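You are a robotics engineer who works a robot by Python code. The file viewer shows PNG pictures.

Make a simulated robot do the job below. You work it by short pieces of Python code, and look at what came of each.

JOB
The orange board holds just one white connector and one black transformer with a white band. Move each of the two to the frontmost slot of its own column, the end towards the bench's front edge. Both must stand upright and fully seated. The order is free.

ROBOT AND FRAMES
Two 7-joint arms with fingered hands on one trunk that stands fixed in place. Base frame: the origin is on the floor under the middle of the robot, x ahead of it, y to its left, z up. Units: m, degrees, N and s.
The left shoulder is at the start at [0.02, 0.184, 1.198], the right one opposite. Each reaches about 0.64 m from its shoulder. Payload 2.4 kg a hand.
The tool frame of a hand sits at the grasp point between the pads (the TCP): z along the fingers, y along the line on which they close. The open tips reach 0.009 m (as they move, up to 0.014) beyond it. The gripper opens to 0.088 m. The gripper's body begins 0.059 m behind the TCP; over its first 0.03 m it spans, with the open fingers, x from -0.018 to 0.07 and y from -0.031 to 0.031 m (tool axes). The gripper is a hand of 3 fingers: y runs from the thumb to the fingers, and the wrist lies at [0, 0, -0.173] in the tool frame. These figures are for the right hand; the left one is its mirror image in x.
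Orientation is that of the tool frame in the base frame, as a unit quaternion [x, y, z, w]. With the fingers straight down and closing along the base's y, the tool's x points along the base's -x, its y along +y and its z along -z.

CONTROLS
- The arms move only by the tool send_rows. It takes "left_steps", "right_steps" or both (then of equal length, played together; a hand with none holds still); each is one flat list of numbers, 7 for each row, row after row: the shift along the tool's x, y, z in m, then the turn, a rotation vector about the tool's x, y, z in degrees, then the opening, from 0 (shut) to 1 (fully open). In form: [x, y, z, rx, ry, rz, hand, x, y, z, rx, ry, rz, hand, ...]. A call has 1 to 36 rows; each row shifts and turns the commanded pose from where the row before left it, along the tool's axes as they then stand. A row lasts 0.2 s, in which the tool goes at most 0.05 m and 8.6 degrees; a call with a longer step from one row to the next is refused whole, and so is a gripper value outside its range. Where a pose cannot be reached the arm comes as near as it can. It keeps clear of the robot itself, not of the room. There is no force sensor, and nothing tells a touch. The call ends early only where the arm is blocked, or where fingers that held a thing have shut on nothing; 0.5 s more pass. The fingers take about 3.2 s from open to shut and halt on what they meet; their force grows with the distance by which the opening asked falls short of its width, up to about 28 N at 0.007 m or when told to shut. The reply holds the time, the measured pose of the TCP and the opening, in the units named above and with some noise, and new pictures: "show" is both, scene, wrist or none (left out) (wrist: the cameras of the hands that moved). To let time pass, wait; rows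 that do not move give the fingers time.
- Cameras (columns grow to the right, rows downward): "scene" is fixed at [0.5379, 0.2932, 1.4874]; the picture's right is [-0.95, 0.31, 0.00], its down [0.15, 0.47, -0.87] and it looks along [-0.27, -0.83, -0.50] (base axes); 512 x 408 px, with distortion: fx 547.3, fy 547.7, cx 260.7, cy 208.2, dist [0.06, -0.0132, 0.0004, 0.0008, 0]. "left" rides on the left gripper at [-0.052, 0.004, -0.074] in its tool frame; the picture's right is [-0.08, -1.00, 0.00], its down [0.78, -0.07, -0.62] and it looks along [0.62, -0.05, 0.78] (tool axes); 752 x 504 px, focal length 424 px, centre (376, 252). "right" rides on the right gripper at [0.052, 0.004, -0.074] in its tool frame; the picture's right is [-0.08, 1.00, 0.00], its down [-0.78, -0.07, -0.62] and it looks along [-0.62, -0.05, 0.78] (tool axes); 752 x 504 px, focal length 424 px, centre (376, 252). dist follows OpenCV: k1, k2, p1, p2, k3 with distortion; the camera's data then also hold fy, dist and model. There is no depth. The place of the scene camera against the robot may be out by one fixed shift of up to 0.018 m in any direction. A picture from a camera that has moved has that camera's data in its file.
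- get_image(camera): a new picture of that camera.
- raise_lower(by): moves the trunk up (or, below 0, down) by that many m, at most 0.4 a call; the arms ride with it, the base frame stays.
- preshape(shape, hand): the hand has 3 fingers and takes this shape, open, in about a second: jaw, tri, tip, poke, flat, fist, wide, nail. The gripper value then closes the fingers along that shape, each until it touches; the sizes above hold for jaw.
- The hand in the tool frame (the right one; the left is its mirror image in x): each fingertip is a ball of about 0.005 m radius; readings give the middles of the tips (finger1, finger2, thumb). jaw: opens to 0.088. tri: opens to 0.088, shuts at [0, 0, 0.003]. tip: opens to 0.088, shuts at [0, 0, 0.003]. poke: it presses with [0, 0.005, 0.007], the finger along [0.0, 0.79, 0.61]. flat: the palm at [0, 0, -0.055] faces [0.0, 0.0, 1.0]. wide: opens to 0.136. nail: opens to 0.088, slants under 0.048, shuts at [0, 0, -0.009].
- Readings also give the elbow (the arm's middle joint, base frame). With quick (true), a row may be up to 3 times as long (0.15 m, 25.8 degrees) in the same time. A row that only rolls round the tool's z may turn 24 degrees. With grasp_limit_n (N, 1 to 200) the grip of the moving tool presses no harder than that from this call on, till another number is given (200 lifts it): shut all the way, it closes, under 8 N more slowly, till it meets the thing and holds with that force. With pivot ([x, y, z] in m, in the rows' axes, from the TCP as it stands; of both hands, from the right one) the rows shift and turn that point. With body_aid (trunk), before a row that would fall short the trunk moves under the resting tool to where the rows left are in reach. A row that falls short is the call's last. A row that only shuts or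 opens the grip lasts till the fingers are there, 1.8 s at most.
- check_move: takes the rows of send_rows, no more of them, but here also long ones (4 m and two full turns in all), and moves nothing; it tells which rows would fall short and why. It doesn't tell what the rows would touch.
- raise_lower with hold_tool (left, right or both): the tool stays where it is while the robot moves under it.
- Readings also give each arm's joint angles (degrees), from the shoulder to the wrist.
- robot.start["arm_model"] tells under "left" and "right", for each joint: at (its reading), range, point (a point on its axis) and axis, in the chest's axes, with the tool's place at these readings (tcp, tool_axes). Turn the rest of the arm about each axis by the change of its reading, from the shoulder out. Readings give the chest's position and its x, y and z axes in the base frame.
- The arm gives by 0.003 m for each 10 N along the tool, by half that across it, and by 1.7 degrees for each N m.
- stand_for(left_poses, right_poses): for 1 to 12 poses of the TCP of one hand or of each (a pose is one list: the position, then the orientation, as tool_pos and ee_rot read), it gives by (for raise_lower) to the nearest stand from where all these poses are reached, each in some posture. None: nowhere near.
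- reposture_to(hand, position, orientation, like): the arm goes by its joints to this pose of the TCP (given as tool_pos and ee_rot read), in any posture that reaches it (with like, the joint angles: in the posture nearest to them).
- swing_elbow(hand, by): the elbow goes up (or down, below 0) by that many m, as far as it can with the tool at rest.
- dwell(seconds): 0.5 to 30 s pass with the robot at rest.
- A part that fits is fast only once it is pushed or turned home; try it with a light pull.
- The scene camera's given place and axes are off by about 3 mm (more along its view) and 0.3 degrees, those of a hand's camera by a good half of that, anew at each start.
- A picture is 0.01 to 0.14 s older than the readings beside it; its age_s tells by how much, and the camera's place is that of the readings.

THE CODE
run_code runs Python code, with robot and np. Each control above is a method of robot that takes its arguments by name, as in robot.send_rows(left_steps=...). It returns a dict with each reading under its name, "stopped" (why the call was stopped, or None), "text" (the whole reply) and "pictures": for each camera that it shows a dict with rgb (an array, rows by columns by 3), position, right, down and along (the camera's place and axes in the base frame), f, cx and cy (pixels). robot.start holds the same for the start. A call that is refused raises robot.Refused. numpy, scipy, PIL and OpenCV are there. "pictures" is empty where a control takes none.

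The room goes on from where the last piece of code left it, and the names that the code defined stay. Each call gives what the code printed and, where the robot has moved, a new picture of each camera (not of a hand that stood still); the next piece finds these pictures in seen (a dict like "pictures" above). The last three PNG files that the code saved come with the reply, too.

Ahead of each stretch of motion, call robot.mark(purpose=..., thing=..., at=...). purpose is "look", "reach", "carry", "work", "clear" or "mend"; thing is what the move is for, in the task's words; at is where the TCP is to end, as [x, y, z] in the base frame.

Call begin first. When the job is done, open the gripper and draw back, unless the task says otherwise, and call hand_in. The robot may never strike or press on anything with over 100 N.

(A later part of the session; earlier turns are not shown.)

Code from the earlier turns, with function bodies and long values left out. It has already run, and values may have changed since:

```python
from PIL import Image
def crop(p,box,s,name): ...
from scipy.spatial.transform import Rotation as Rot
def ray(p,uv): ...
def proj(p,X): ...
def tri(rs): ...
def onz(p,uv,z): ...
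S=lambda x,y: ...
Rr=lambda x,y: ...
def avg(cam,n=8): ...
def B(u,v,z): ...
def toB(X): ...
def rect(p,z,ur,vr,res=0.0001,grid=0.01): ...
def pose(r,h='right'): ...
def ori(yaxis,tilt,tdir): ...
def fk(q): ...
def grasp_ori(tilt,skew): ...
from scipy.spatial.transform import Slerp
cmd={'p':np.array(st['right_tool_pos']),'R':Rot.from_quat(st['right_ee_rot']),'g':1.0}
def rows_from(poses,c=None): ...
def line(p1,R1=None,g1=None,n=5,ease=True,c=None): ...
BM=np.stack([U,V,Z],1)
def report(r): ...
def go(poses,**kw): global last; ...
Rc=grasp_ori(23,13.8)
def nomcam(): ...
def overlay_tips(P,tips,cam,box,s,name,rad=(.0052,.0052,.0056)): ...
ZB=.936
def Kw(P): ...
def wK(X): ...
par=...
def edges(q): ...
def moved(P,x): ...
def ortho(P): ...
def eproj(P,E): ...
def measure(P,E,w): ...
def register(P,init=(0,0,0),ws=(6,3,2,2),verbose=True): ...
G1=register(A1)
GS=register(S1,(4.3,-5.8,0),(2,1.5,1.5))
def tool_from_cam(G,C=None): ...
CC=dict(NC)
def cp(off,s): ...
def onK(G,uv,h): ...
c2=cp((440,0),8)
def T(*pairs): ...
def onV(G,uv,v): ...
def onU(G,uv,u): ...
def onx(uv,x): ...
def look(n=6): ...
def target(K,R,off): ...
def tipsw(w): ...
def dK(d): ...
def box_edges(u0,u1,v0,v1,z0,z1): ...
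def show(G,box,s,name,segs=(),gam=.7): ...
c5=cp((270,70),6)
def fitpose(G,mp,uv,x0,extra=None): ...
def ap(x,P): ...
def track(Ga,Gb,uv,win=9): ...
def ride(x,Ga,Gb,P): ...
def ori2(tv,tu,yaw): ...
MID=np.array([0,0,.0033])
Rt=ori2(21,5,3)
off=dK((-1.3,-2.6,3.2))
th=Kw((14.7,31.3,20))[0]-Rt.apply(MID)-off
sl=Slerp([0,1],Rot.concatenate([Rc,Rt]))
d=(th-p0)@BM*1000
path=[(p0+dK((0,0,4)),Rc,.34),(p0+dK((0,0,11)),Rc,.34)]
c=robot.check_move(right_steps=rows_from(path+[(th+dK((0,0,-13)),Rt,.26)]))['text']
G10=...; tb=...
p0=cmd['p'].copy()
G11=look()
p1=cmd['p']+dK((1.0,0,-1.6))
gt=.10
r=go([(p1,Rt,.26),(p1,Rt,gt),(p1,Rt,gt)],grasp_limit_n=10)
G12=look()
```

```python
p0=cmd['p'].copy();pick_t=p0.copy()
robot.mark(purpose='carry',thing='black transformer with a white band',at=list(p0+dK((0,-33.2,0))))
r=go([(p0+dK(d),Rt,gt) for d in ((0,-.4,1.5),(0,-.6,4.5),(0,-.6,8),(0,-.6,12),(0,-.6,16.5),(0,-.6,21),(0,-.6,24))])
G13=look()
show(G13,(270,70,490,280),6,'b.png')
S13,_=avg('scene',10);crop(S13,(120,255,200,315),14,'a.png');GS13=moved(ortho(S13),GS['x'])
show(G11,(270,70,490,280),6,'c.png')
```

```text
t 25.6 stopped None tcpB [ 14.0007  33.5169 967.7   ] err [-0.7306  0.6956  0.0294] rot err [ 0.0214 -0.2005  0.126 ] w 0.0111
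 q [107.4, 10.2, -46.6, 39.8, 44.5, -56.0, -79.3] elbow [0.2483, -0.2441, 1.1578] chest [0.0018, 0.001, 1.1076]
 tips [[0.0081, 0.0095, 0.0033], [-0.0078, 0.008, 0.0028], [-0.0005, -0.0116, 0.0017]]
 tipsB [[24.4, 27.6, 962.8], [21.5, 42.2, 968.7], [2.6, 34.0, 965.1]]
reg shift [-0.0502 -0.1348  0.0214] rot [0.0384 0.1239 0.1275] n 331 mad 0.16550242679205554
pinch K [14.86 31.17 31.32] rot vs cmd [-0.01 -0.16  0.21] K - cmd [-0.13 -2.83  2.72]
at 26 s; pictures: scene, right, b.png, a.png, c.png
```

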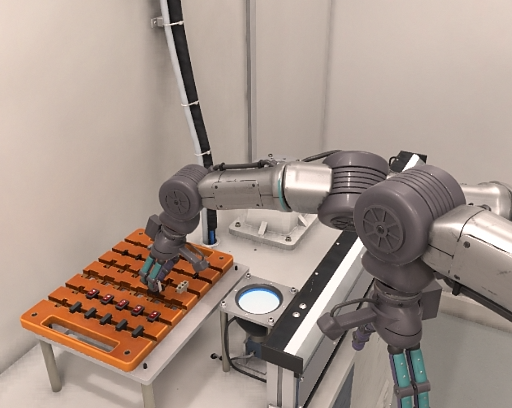

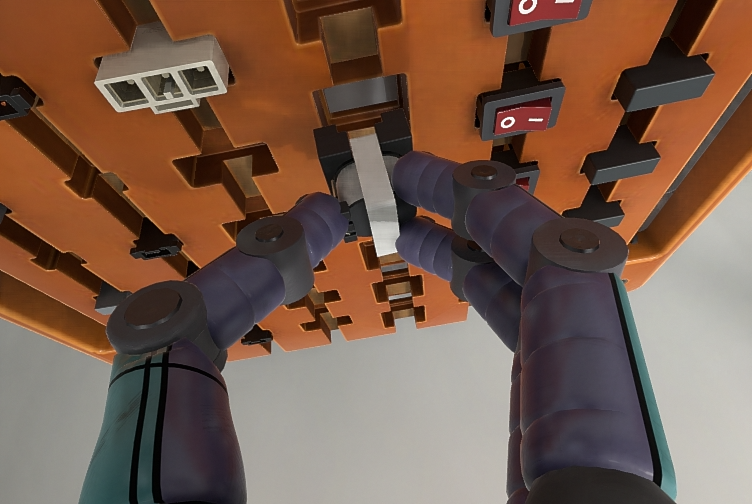

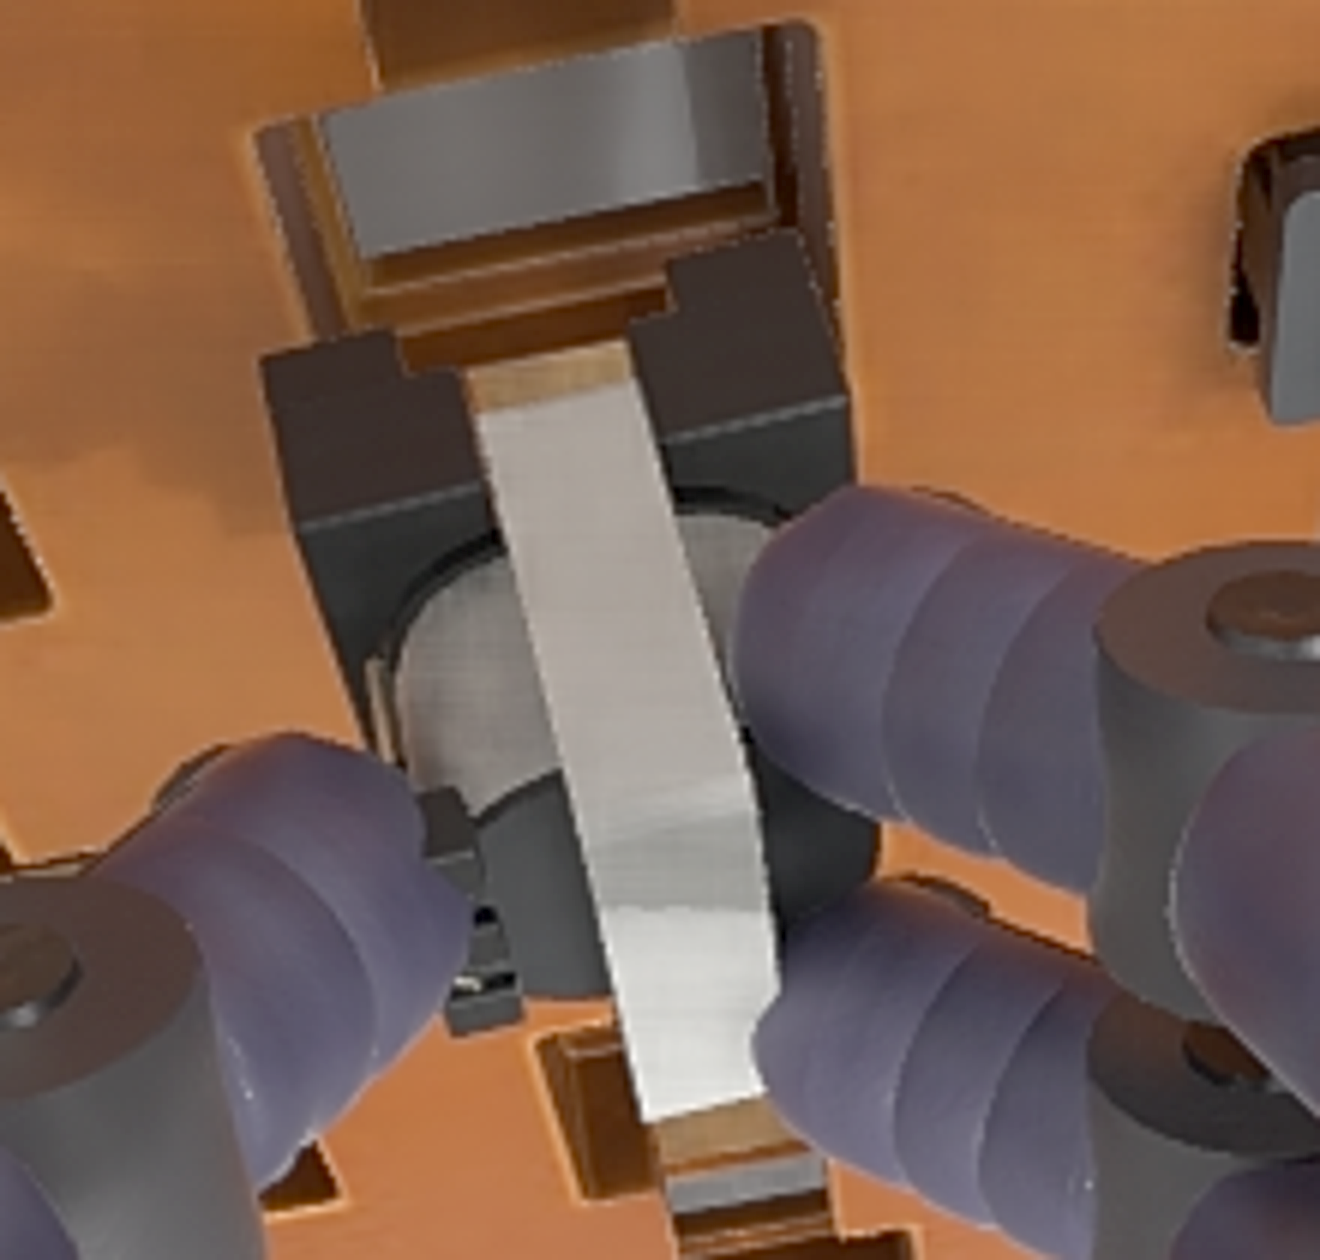

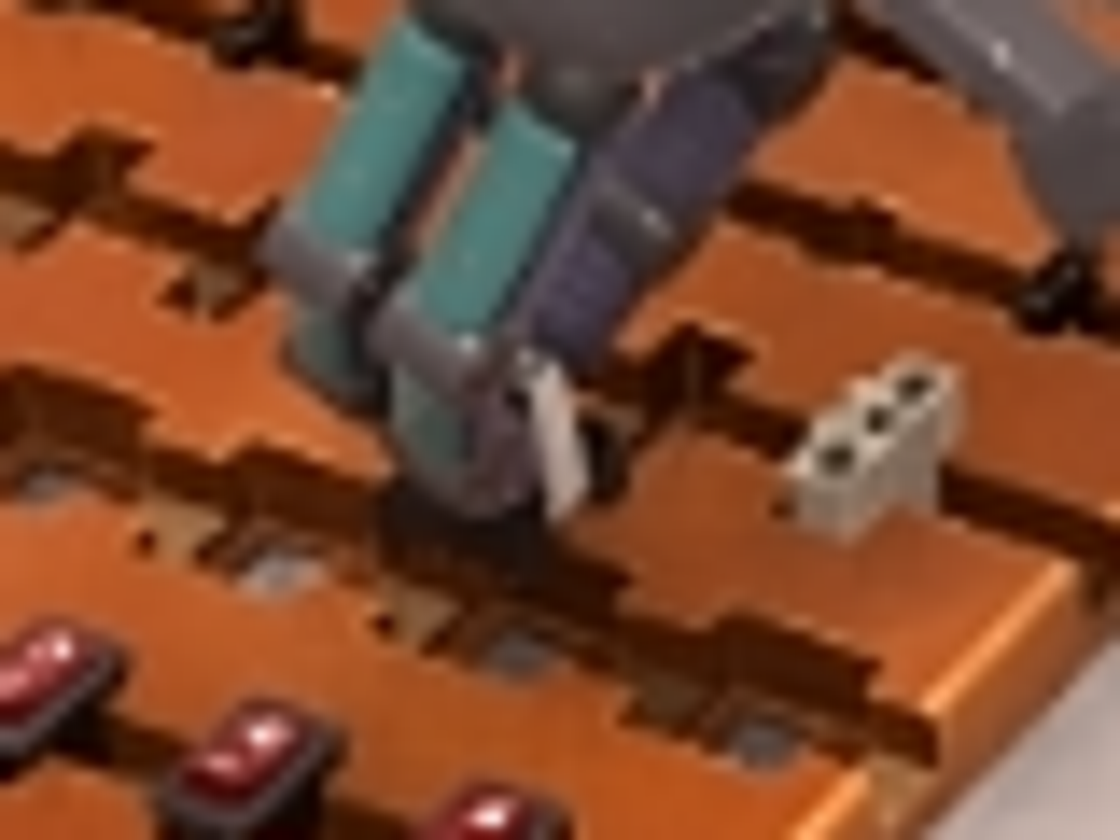

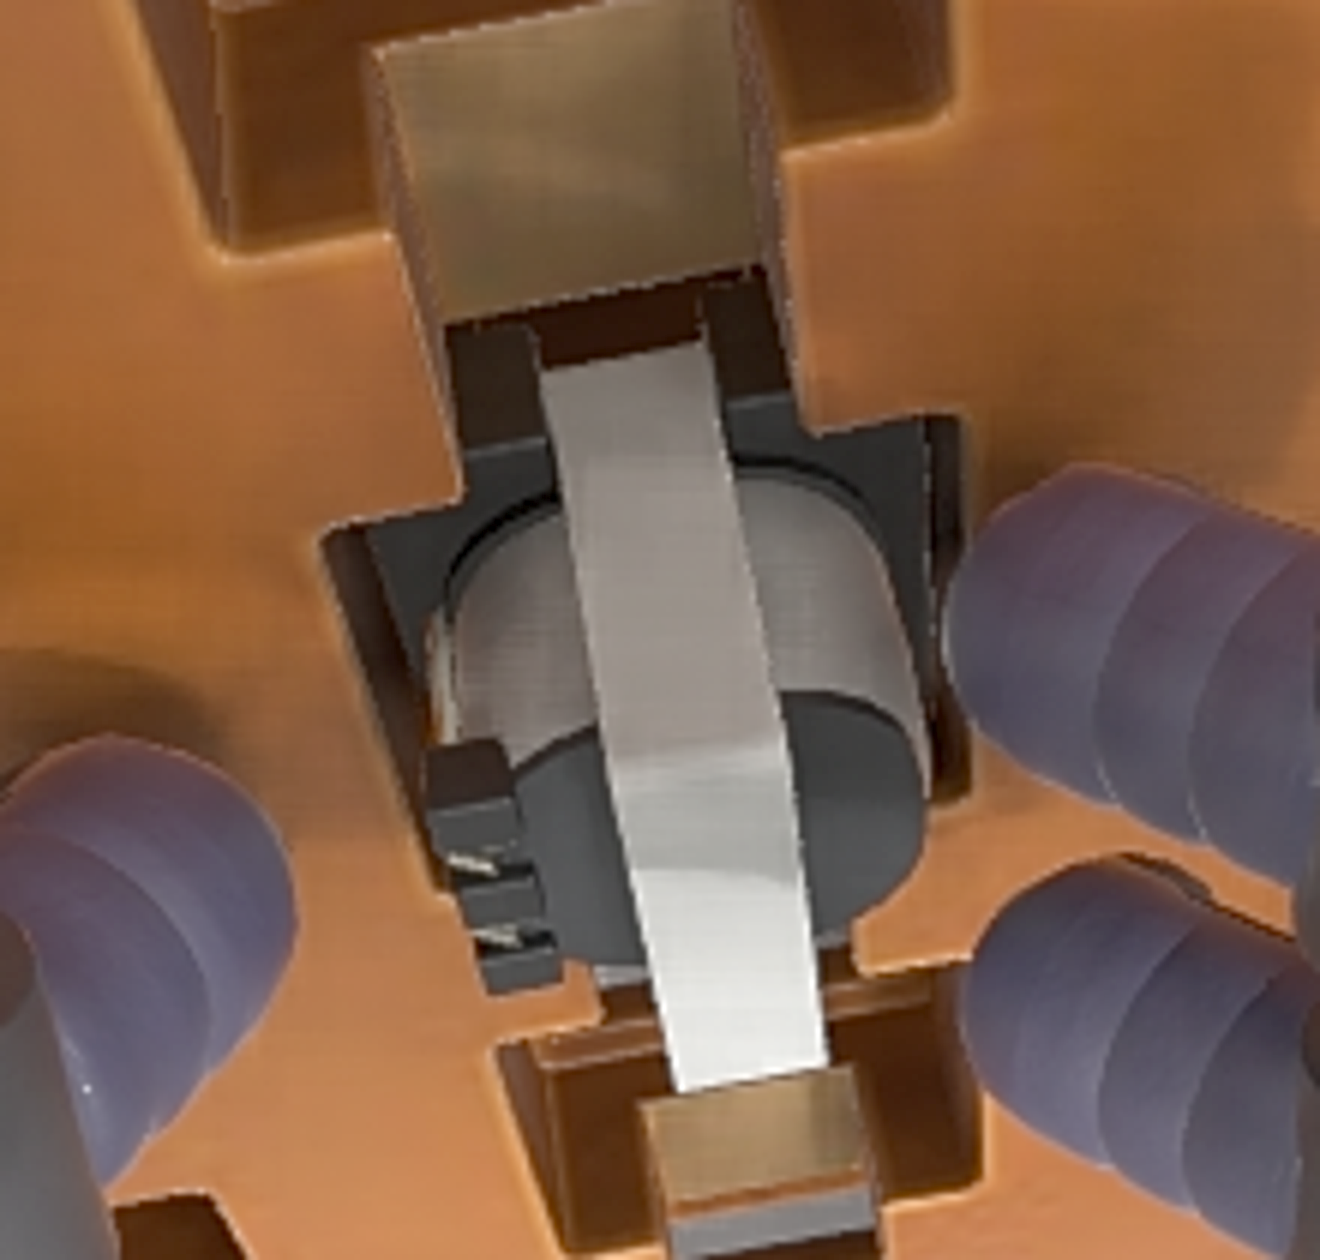

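```python
L=onK(G11,c5(365,520),-2.6);Rr_=onK(G11,c5(925,420),-2.6);bf=[onK(G11,c5(726,406),-2.6),onK(G11,c5(548,438),-2.6)]
print(L,Rr_,bf,onK(G11,c5(425,650),-2.6),onK(G11,c5(938,660),-2.6))
print(T((G11,c5(563,982)),(G1,c2(417,812))),T((G11,c5(514,795)),(G1,c2(398,590))),T((G11,c5(726,406)),(G10,cp((250,20),5)(586,478))))
vb=(bf[0][1]+bf[1][1])/2
mt=[onV(G11,c5(540,372),21.2),onV(G11,c5(708,340),21.2),onK(G11,c5(678,1093),12),onV(G11,c5(787,738),21.3),onV(G11,c5(608,772),21.3),
    onK(G11,c5(488,995),9.2),onK(G11,c5(563,982),9.2),onK(G11,c5(514,795),9.2)]
mt.append(onV(G11,c5(497,738),mt[-1][1]));mt+=bf+[np.array([L[0],vb,-2.6]),np.array([Rr_[0],vb,-2.6])]
T0=np.array([(L[0]+Rr_[0])/2,31.3,0]);mt=np.array(mt)-T0;print(T0)
f13=[(478,413),(637,378),(645,1122),(750,772),(573,808),(452,1037),(523,1022),(476,848),(458,786),(662,444),(488,487),(298,527),(846,398)]
x13=fitpose(G13,mt,[c5(*q) for q in f13],np.r_[16,32,23,0,0,0])
hw=(Rr_[0]-L[0])/2;hv=31.3-vb
for zb in (-10,-11,-12):
    print(zb,(proj(G13,Kw(ap(x13,[[-hw,-hv,zb],[hw,-hv,zb]])))+.5-[270,70])*6)
tbm=box_edges(-hw,hw,-hv,hv,-11.9,-2.6)+box_edges(13.5-T0[0],19.4-T0[0],-10.1,9.9,-6,12)
show(G13,(270,70,490,280),5,'b.png',[(ap(x13,a),ap(x13,b)) for a,b in tbm])
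show(GS13,(138,268,178,305),24,'a.png',[(ap(x13,a),ap(x13,b)) for a,b in tbm],gam=.6)
print(hw,hv,ap(x13,[[0,0,-12],[0,0,12]]))
```

```text
[ 6.6067 23.3708 -2.6   ] [26.4438 23.731  -2.6   ] [array([19.6507, 21.3127, -2.6   ]), array([13.4833, 21.2062, -2.6   ])] [ 7.2907 30.5331 -2.6   ] [26.5437 36.6137 -2.6   ]
(array([10.146 , 37.9232,  8.2987]), np.float64(0.05)) (array([10.2186, 26.9486,  7.8103]), np.float64(0.05)) (array([19.6496, 21.5417, -2.8209]), np.float64(0.02))
[16.5252 31.3     0.    ]
pose [15.39 31.95 22.08 -0.42  4.    0.57] sd [0.05 0.22 0.18 0.34 0.26 0.26] rms 0.55
-10 [[266.6893 383.0146]
 [802.8925 255.0569]]
-11 [[263.166  363.9305]
 [796.3828 236.7046]]
-12 [[259.6818 345.0582]
 [789.9454 218.5559]]
9.918537936387558 10.040547605169227 [[14.5575 31.862  10.1112]
 [16.2309 32.0477 34.0521]]
at 26 s; pictures: b.png, a.png
```

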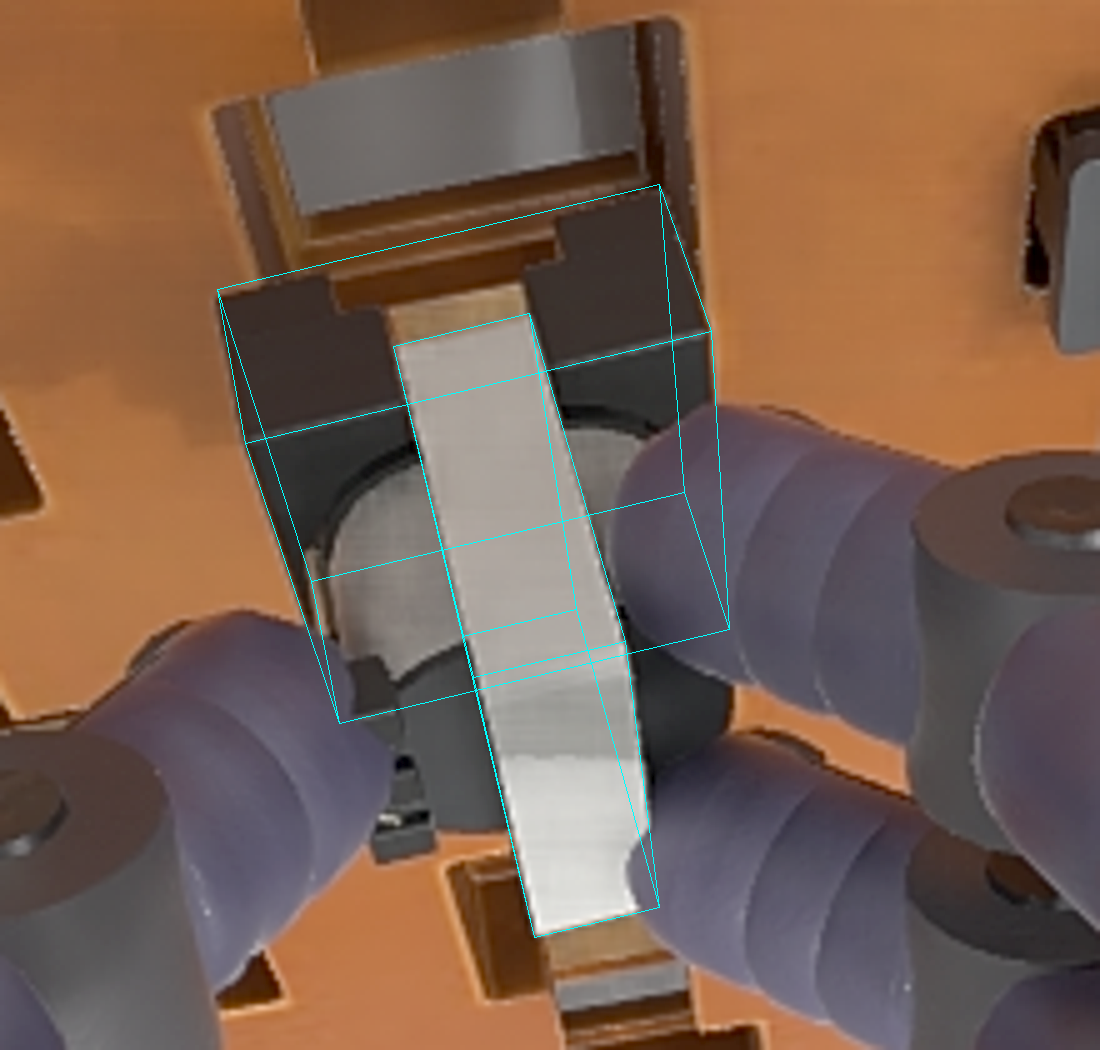

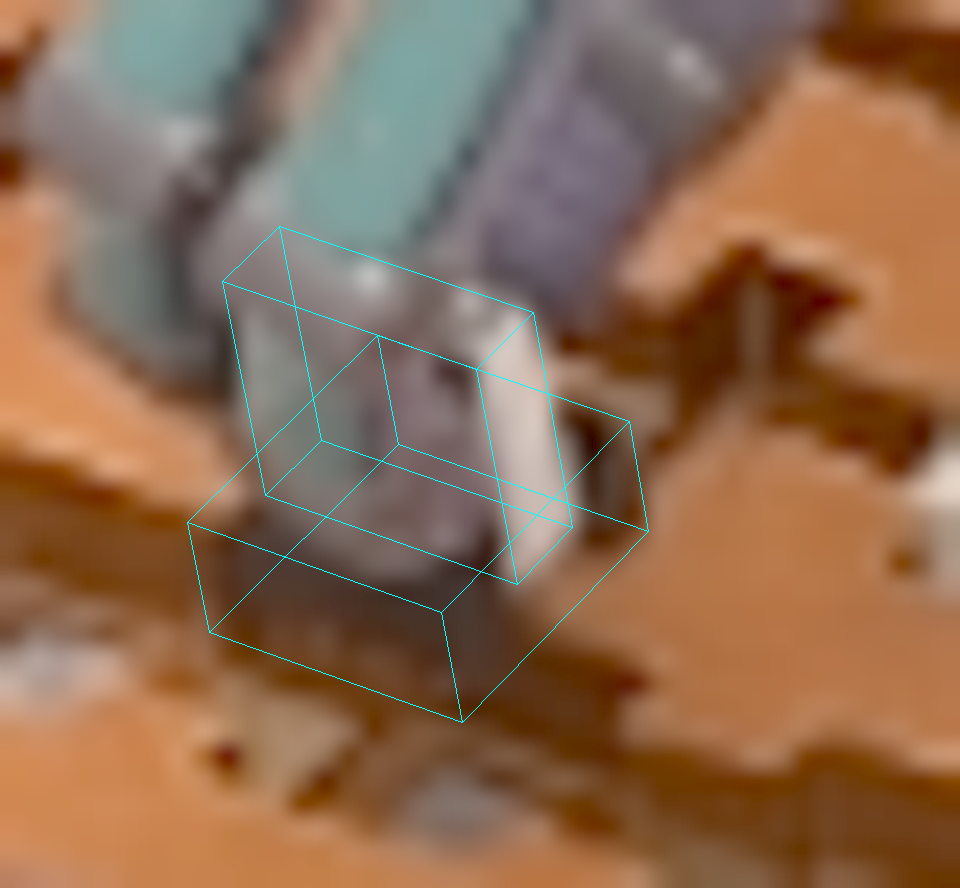

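```python
Rk=Rot.from_rotvec(np.radians(x13[3:6])).as_matrix()
Rfix=Rot.from_matrix(BM@Rk.T@BM.T)
piv=Kw(ap(x13,[0,0,-11.4]))[0];goal=Kw((16.25+.3,-1.5,6.5))[0]
pnew=goal+Rfix.apply(G13['p']-piv)
p0=cmd['p'].copy();d=(pnew-G13['p'])@BM*1000;print(d)
Rt2=Rfix*Rt;sl=Slerp([0,1],Rot.concatenate([Rt,Rt2]))
path=[(p0+dK((d[0]*s,d[1]*s,h)),sl(s),gt) for s,h in ((.06,.5),(.25,1),(.5,.8),(.75,0),(.94,d[2]*.35),(1,d[2]*.7),(1,d[2]))]
r=go(path)
G14=look()
uv13=np.array([c5(*q) for q in f13]);tr=track(G13,G14,uv13)-uv13;print('slip px',tr.round(1).tolist())
print(ride(x13,G13,G14,[[0,0,12],[0,0,-11.4],[-hw,-hv,-11.4],[hw,-hv,-11.4]]))
show(G14,(270,70,490,280),5,'b.png',[tuple(ride(x13,G13,G14,[a,b])) for a,b in tbm])
```

```text
[  0.2792 -33.5332  -4.2827]
t 27.4 stopped None tcpB [ 15.6271  -0.495  963.6   ] err [0.6165 0.2169 0.2121] rot err [ 0.1367 -0.0583 -0.0469] w 0.0112
 q [117.5, 2.9, -42.1, 66.5, 52.1, -43.6, -92.7] elbow [0.2422, -0.215, 1.2014] chest [-0.0003, -0.0007, 1.108]
 tips [[0.0081, 0.0095, 0.0033], [-0.0078, 0.008, 0.0028], [-0.0005, -0.0116, 0.0017]]
 tipsB [[26.3, -6.4, 959.4], [23.1, 8.1, 965.1], [4.4, 0.1, 960.2]]
reg shift [ 1.4456 -0.6467  1.6421] rot [0.1112 0.0558 0.1396] n 379 mad 0.15367202558362836
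pinch K [16.22 -3.51 26.4 ] rot vs cmd [ 0.28 -0.04  0.08] K - cmd [ 0.72 -3.98  2.05]
slip px [[-0.4, -0.1], [-0.4, -0.3], [-0.1, 0.1], [-0.0, 0.2], [-0.1, 0.1], [0.1, -0.2], [10.2, 0.7], [-1.5, 0.7], [-0.4, 0.6], [-0.1, -0.4], [-0.6, -0.3], [5.7, 17.8], [-0.2, 0.0]]
[[ 17.3961  -2.6565  29.2221]
 [ 17.4461  -2.7791   5.8224]
 [  7.5504 -12.8422   5.8541]
 [ 27.3874 -12.7969   5.8962]]
at 27 s; pictures: scene, right, b.png
```

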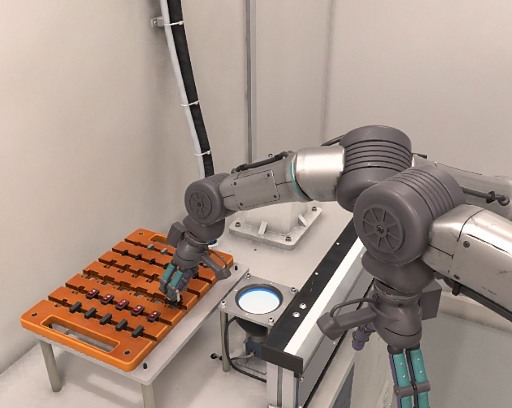

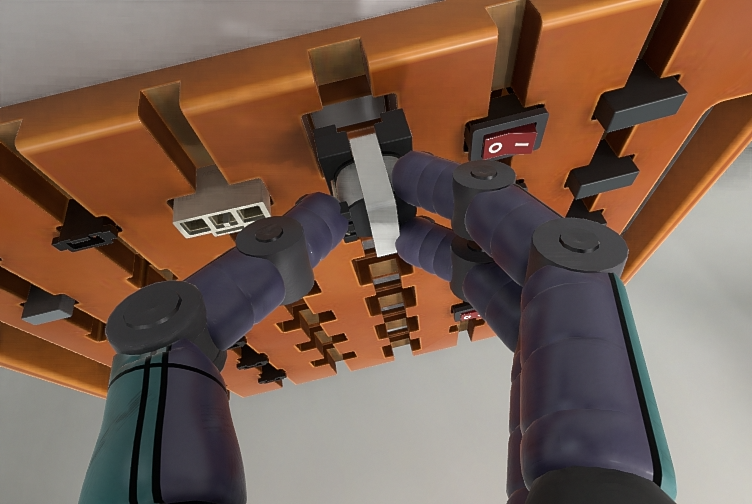

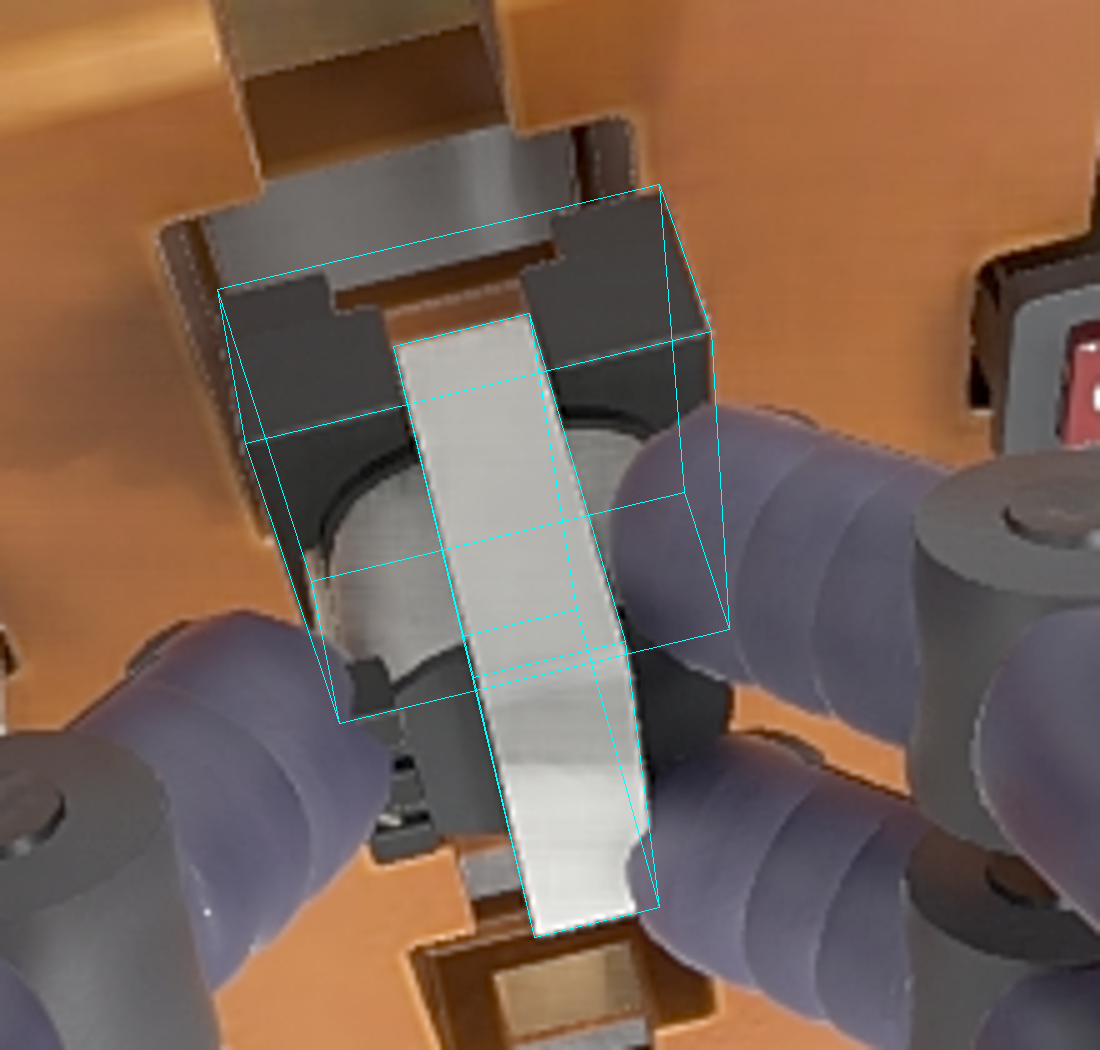

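```python
p0=cmd['p'].copy()
r=go([(p0+dK(d),Rt2,gt) for d in ((-.6,.4,-1.2),(-.6,.4,-3.5),(-.6,.4,-5.7))])
G15=look()
print('slip px',np.median(track(G14,G15,uv13)-uv13,0))
print(ride(x13,G13,G15,[[0,0,12],[0,0,-11.4],[-hw,-hv,-11.4],[hw,-hv,-11.4]]))
show(G15,(270,70,490,280),5,'b.png',[tuple(ride(x13,G13,G15,[a,b])) for a,b in tbm])
```

```text
t 28.3 stopped None tcpB [ 13.0815   1.0607 959.    ] err [-1.3291  1.3725  1.3121] rot err [ 0.1212 -0.0415 -0.0937] w 0.0112
 q [117.0, 3.3, -41.7, 66.4, 52.2, -43.0, -93.1] elbow [0.241, -0.2158, 1.1979] chest [-0.0003, -0.0007, 1.108]
 tips [[0.0081, 0.0095, 0.0033], [-0.0078, 0.008, 0.0028], [-0.0005, -0.0116, 0.0017]]
 tipsB [[23.7, -4.9, 954.8], [20.6, 9.7, 960.5], [1.9, 1.6, 955.6]]
reg shift [ 1.2329 -1.9323  0.7813] rot [-0.0801 -0.0245  0.2549] n 383 mad 0.1825866530942039
pinch K [14.77 -2.35 21.3 ] rot vs cmd [ 0.15 -0.17  0.15] K - cmd [-0.12 -3.23  2.65]
slip px [0.0878 0.0391]
[[ 15.9576  -1.5032  24.1179]
 [ 15.953   -1.574    0.718 ]
 [  6.0451 -11.6249   0.7504]
 [ 25.8821 -11.604    0.7465]]
at 28 s; pictures: scene, right, b.png
```

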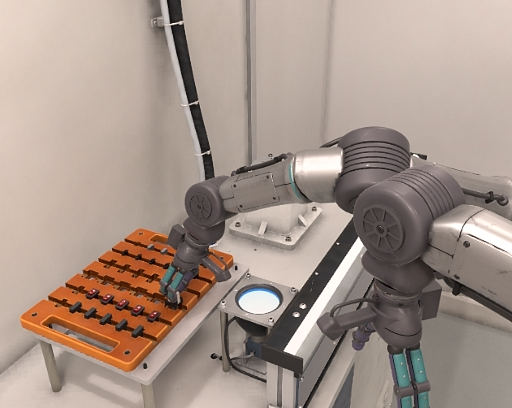

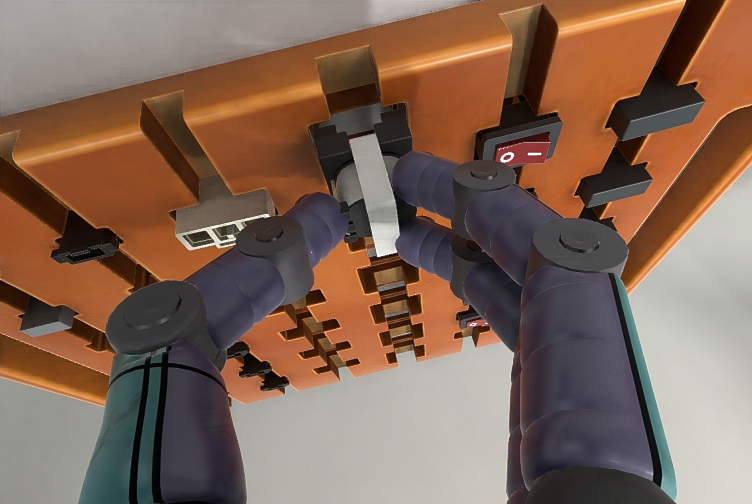

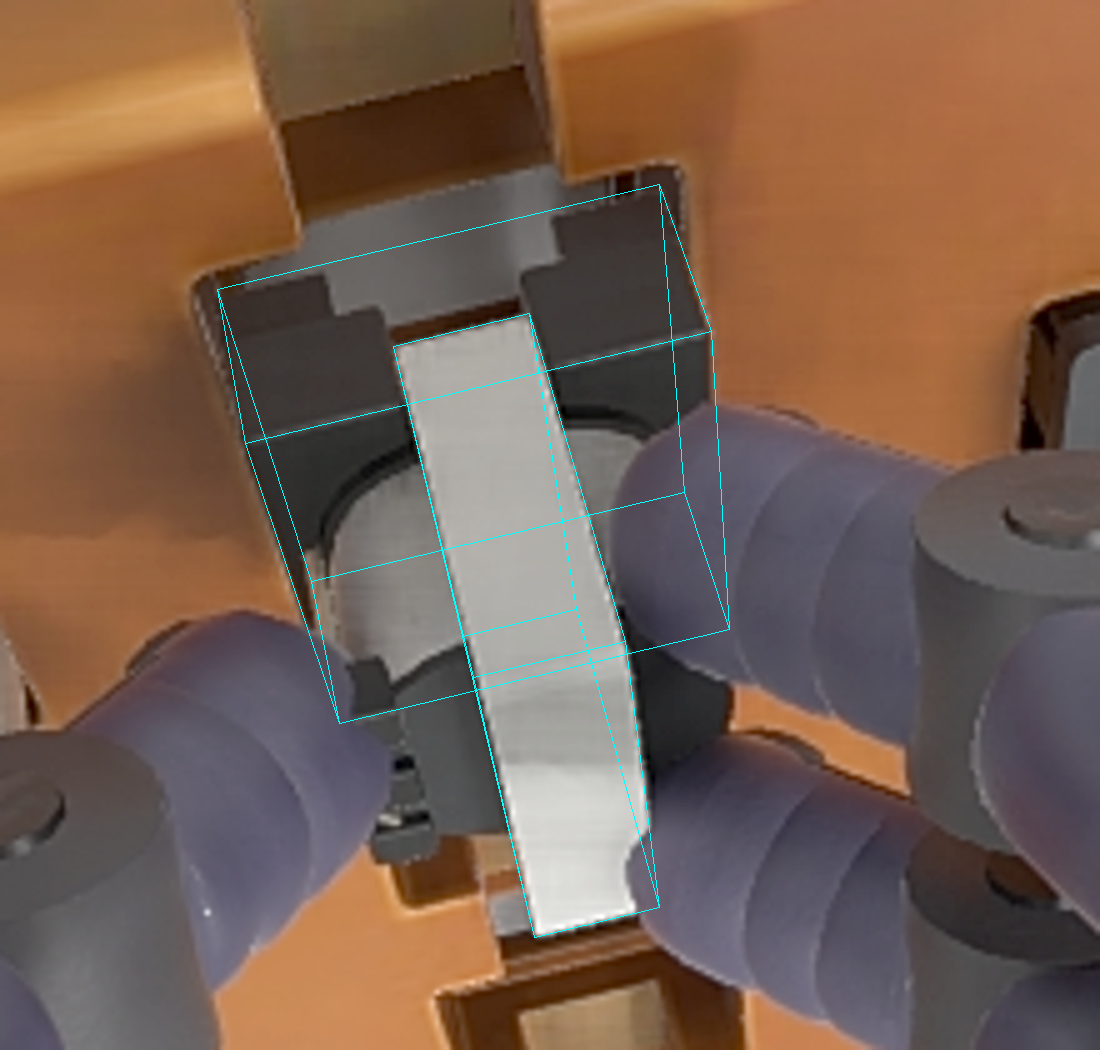

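```python
p0=cmd['p'].copy()
r=go([(p0+dK(d),Rt2,gt) for d in ((.2,-.1,-1.5),(.2,-.1,-4.2))])
G16=look()
slip=np.median(track(G15,G16,uv13)-uv13,0);kk=ride(x13,G13,G16,[[0,0,12],[0,0,-11.4]]);print('slip px',slip,kk)
if abs(slip).max()<1.5 and kk[1,2]<-2.3:
    p0=cmd['p'].copy();du,dv=.5*(16.25-kk[1,0]),.5*(-1.5-kk[1,1]);dz=12-kk[0,2]-.6
    r=go([(p0+dK((du,dv,dz*s)),Rt2,gt) for s in (.3,.6,.85,1)])
    G17=look()
    print('slip px',np.median(track(G15,G17,uv13)-uv13,0),ride(x13,G13,G17,[[0,0,12],[0,0,-11.4]]))
    tb1=box_edges(13.25,19.15,21.2-32.8,41.2-32.8,-6,12)
    show(G17,(270,70,490,280),5,'b.png',tb1)
else: show(G16,(270,70,490,280),5,'b.png')
```

```text
t 29.2 stopped None tcpB [ 13.7179  -0.2828 956.7   ] err [-0.8927  0.129   3.2121] rot err [-0.2168 -0.0139 -0.221 ] w 0.0116
 q [117.1, 3.3, -41.1, 67.4, 52.6, -41.7, -93.8] elbow [0.2411, -0.2159, 1.1994] chest [-0.0004, -0.0007, 1.108]
 tips [[0.0082, 0.0097, 0.0027], [-0.0078, 0.008, 0.0028], [-0.0005, -0.0116, 0.0017]]
 tipsB [[24.5, -6.5, 953.0], [21.2, 8.3, 958.3], [2.5, 0.3, 953.3]]
reg shift [-0.5522  0.4734  0.0725] rot [-0.0337 -0.1308  0.2737] n 385 mad 0.19498600197805205
pinch K [14.29 -2.47 18.82] rot vs cmd [-0.18 -0.08  0.1 ] K - cmd [-0.81 -3.27  4.36]
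slip px [1.0082 2.4997] [[15.4663 -1.6391 21.6442]
 [15.4983 -1.5742 -1.7557]]
at 29 s; pictures: scene, b.png
```

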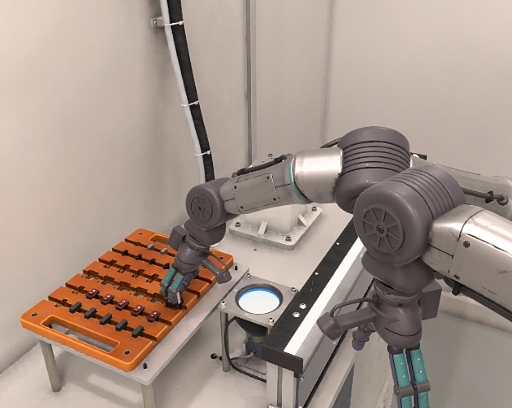

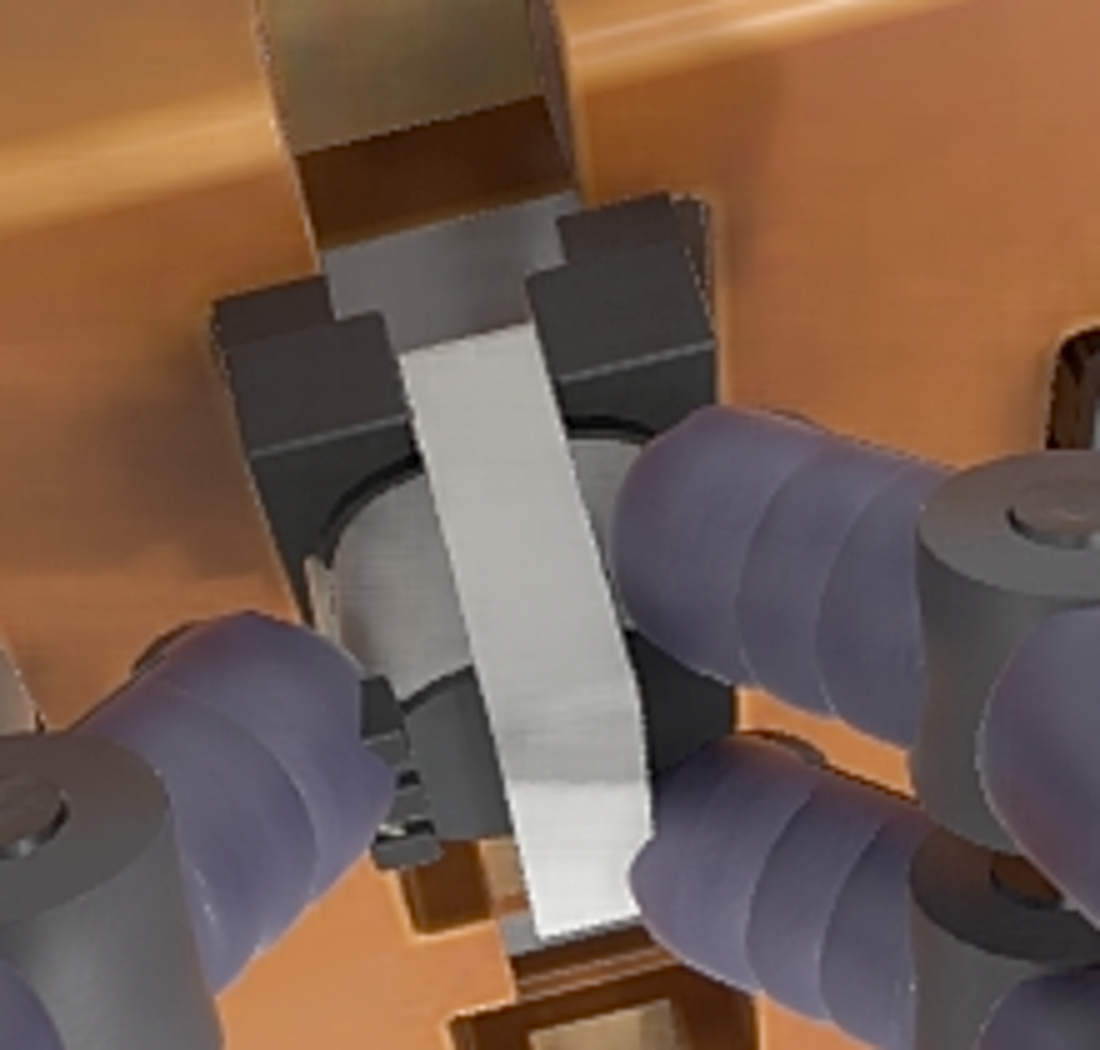

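```python
c6=cp((270,70),5)
mt2=np.vstack([mt,[[-hw,-hv,-11.4],[hw,-hv,-11.4]]])
# refine the terminal block points with their triangulated height
mt2[5]=onK(G11,c5(488,995),8.2)-T0;mt2[6]=onK(G11,c5(563,982),8.2)-T0;mt2[7]=onK(G11,c5(514,795),8.2)-T0;mt2[8]=onV(G11,c5(497,738),mt2[7][1]+T0[1])-T0
f16=[(401,355),(533,323),(538,938),(637,675),(488,703),(378,869),(440,857),(405,727),(386,674),(556,379),(411,418),(251,452),(713,342),(214,302),(667,192)]
x16=fitpose(G16,mt2,[c6(*q) for q in f16],np.r_[16,-2,11,0,0,0])
cor=[[-hw,-hv,-11.4],[hw,-hv,-11.4],[-hw,hv,-11.4],[hw,hv,-11.4]]
print(ap(x16,cor))
x13b=fitpose(G13,mt2,[c5(*q) for q in f13+[(260,357),(797,228)]],np.r_[16,32,23,0,0,0]);print(ride(x13b,G13,G15,cor))
slot=box_edges(par['ut']-par['ht'],par['ut']+par['ht'],par['vt']-par['lt'],par['vt']+par['lt'],0,0)
show(G16,(290,80,440,200),8,'a.png',slot);show(G14,(290,80,440,200),8,'b.png',slot)
Image.fromarray(rect(G14,ZB,(-.005,.04),(-.025,.02),res=.00005,grid=.005)).save('c.png')
```

```text
pose [15.5  -1.89 10.2  -3.3   0.47  0.3 ] sd [0.04 0.18 0.17 0.39 0.24 0.25] rms 0.6
[[  5.5469 -12.6188  -0.5166]
 [ 25.383  -12.5187  -0.6839]
 [  5.4361   7.4287  -1.6725]
 [ 25.2722   7.5288  -1.8397]]
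pose [15.43 31.87 22.16 -0.4   3.98  0.46] sd [0.04 0.17 0.16 0.28 0.21 0.23] rms 0.54
[[  6.0568 -11.6814   0.8237]
 [ 25.8939 -11.6994   0.8261]
 [  6.0751   8.3996   0.7716]
 [ 25.9122   8.3816   0.774 ]]
at 29 s; pictures: a.png, b.png, c.png
```

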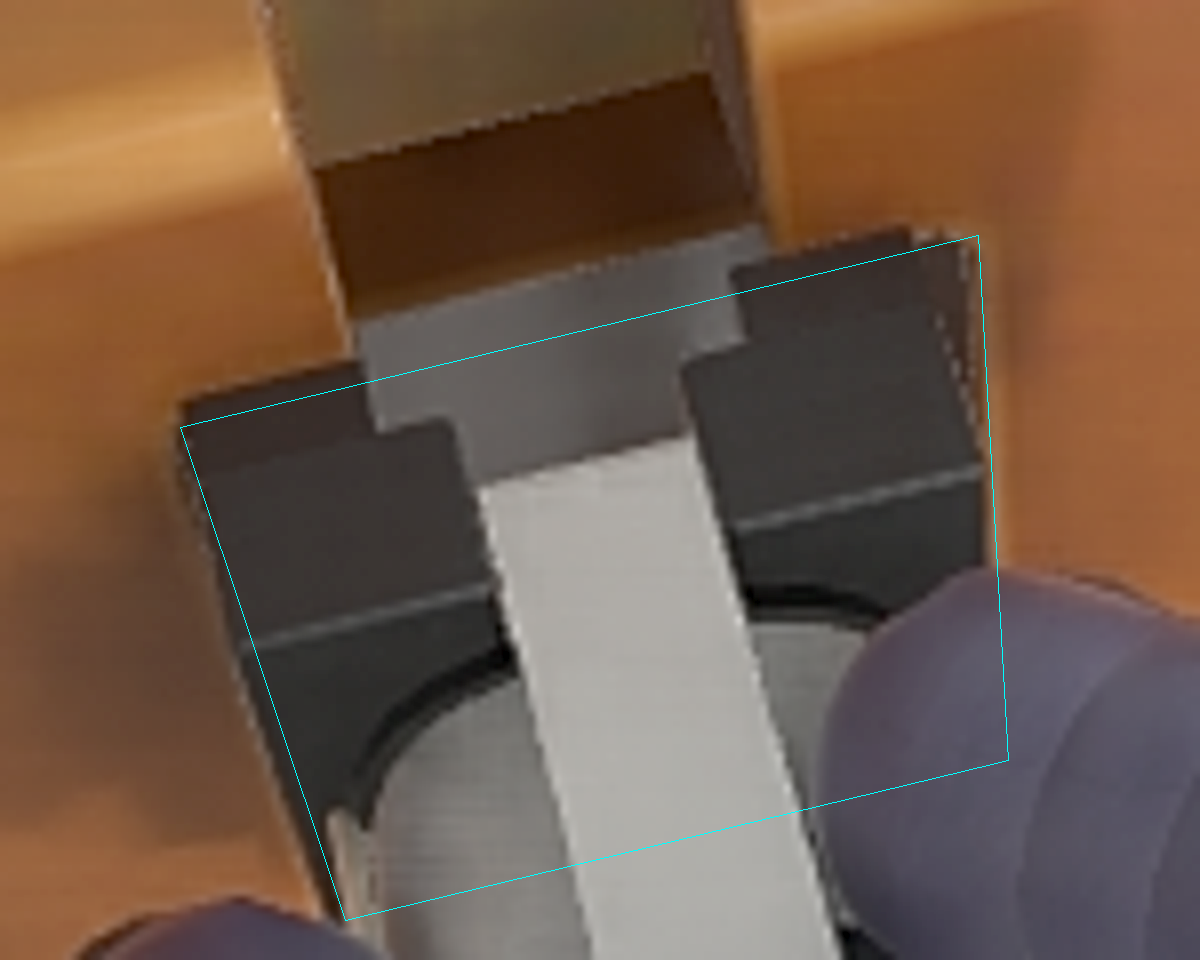

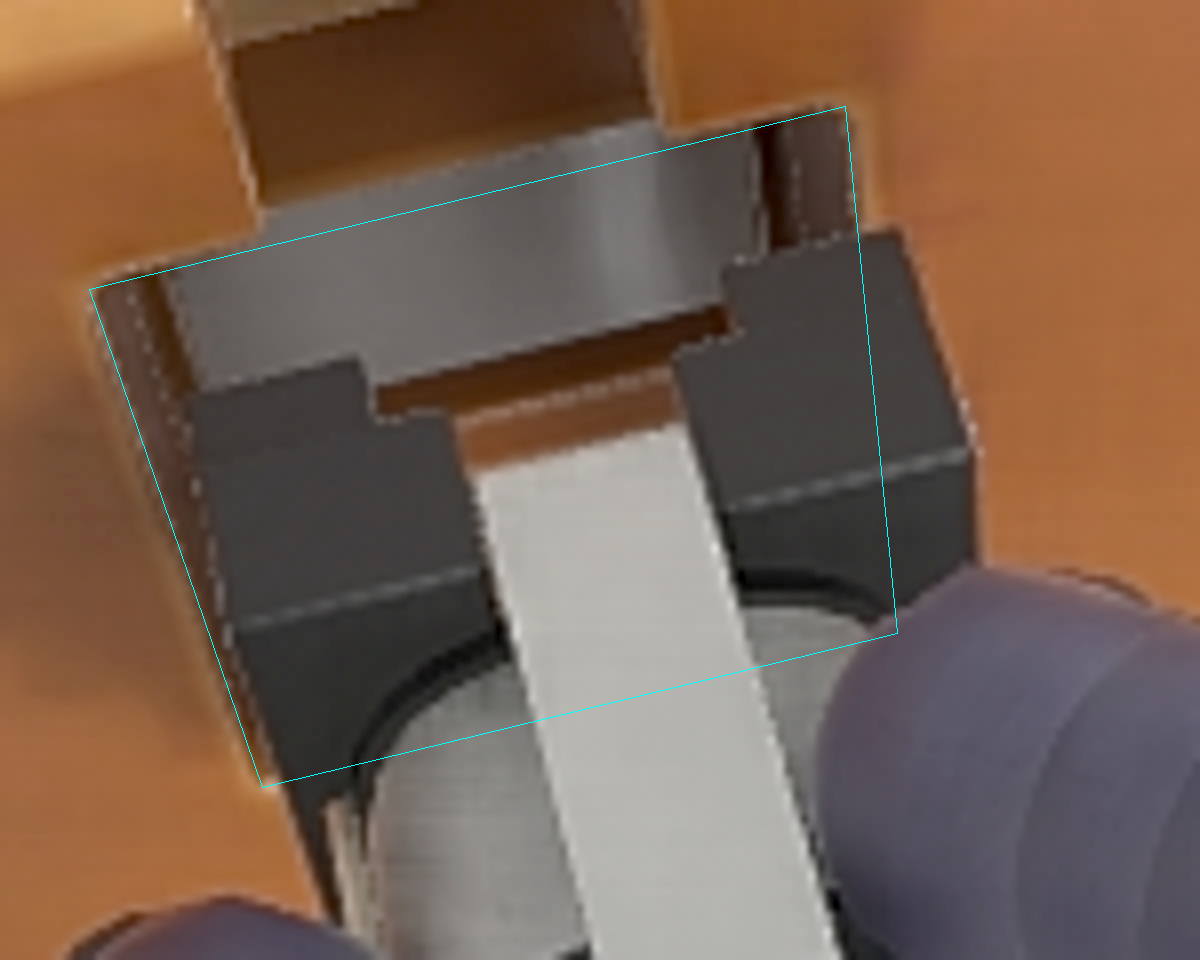

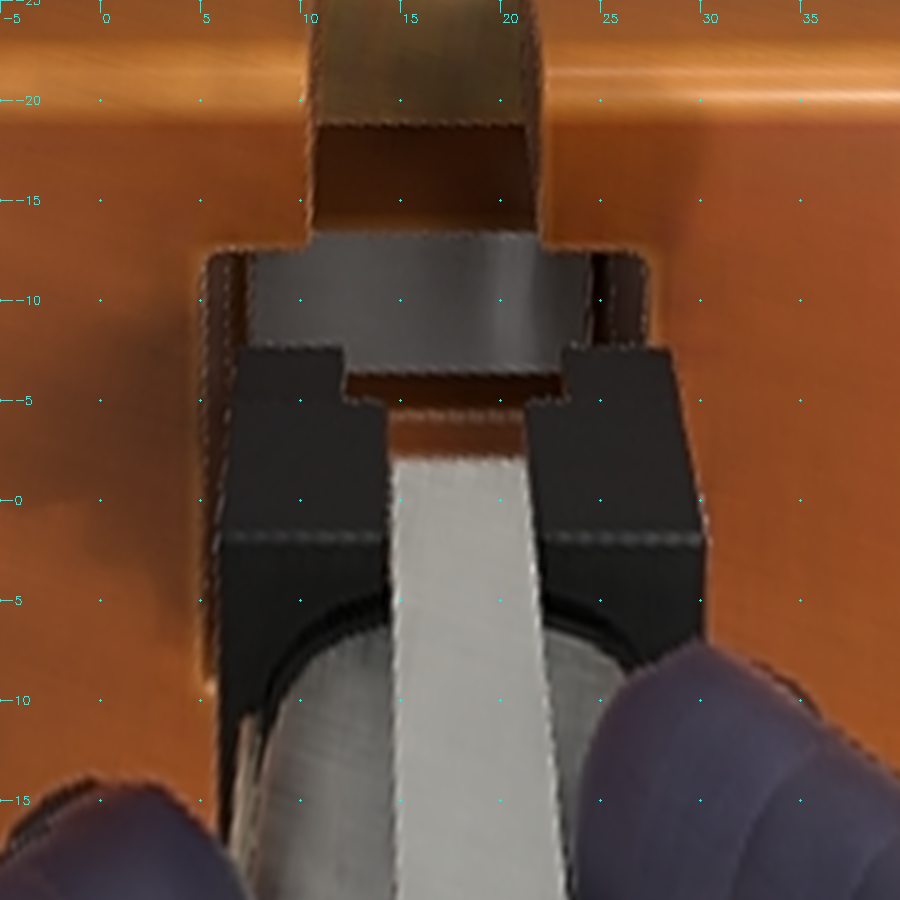

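```python
Rk=Rot.from_rotvec(np.radians(x16[3:6]*.85)).as_matrix()
Rfix=Rot.from_matrix(BM@Rk.T@BM.T)
bc=ap(x16,[0,0,-11.4]);piv=Kw(bc)[0]
pnew=piv+dK((.6,1.7,3.2))+Rfix.apply(G16['p']-piv)
p0=cmd['p'].copy();d=(pnew-G16['p'])@BM*1000;print(d)
Rt3=Rfix*Rt2;sl=Slerp([0,1],Rot.concatenate([Rt2,Rt3]))
robot.mark(purpose='mend',thing='black transformer with a white band',at=list(p0+dK(d)))
r=go([(p0+dK((0,0,2.5)),Rt2,gt),(p0+dK((d[0]*.6,d[1]*.6,d[2]+.3)),sl(.6),gt),(p0+dK(d),Rt3,gt)])
G17=look()
print(ride(x16,G16,G17,cor))
show(G17,(270,70,490,280),5,'a.png')
show(G17,(270,70,490,280),5,'b.png',[tuple(ride(x16,G16,G17,[a,b])) for a,b in tbm]+slot)
```

```text
[0.4306 0.5821 3.1051]
t 30.2 stopped None tcpB [ 15.3442   0.6364 956.8   ] err [0.3031 0.4662 0.207 ] rot err [-0.0439 -0.4083 -0.0456] w 0.0108
 q [118.5, 2.5, -39.8, 70.7, 53.7, -37.1, -96.4] elbow [0.2385, -0.2096, 1.204] chest [-0.0004, -0.0005, 1.108]
 tips [[0.0082, 0.0097, 0.0027], [-0.0078, 0.008, 0.0028], [-0.0005, -0.0116, 0.0017]]
 tipsB [[26.1, -5.5, 952.8], [22.9, 9.1, 958.8], [4.1, 1.5, 953.4]]
reg shift [ 0.491  -0.2874 -0.1509] rot [ 0.0396 -0.0282  0.3009] n 375 mad 0.1832784766808041
pinch K [16.22 -2.36 19.46] rot vs cmd [-0.11 -0.39  0.28] K - cmd [ 0.67 -3.87  1.84]
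[[  7.4372 -11.4997  -0.3475]
 [ 27.2738 -11.5485  -0.478 ]
 [  7.4852   8.5803  -0.5456]
 [ 27.3218   8.5316  -0.6762]]
at 30 s; pictures: scene, a.png, b.png
```

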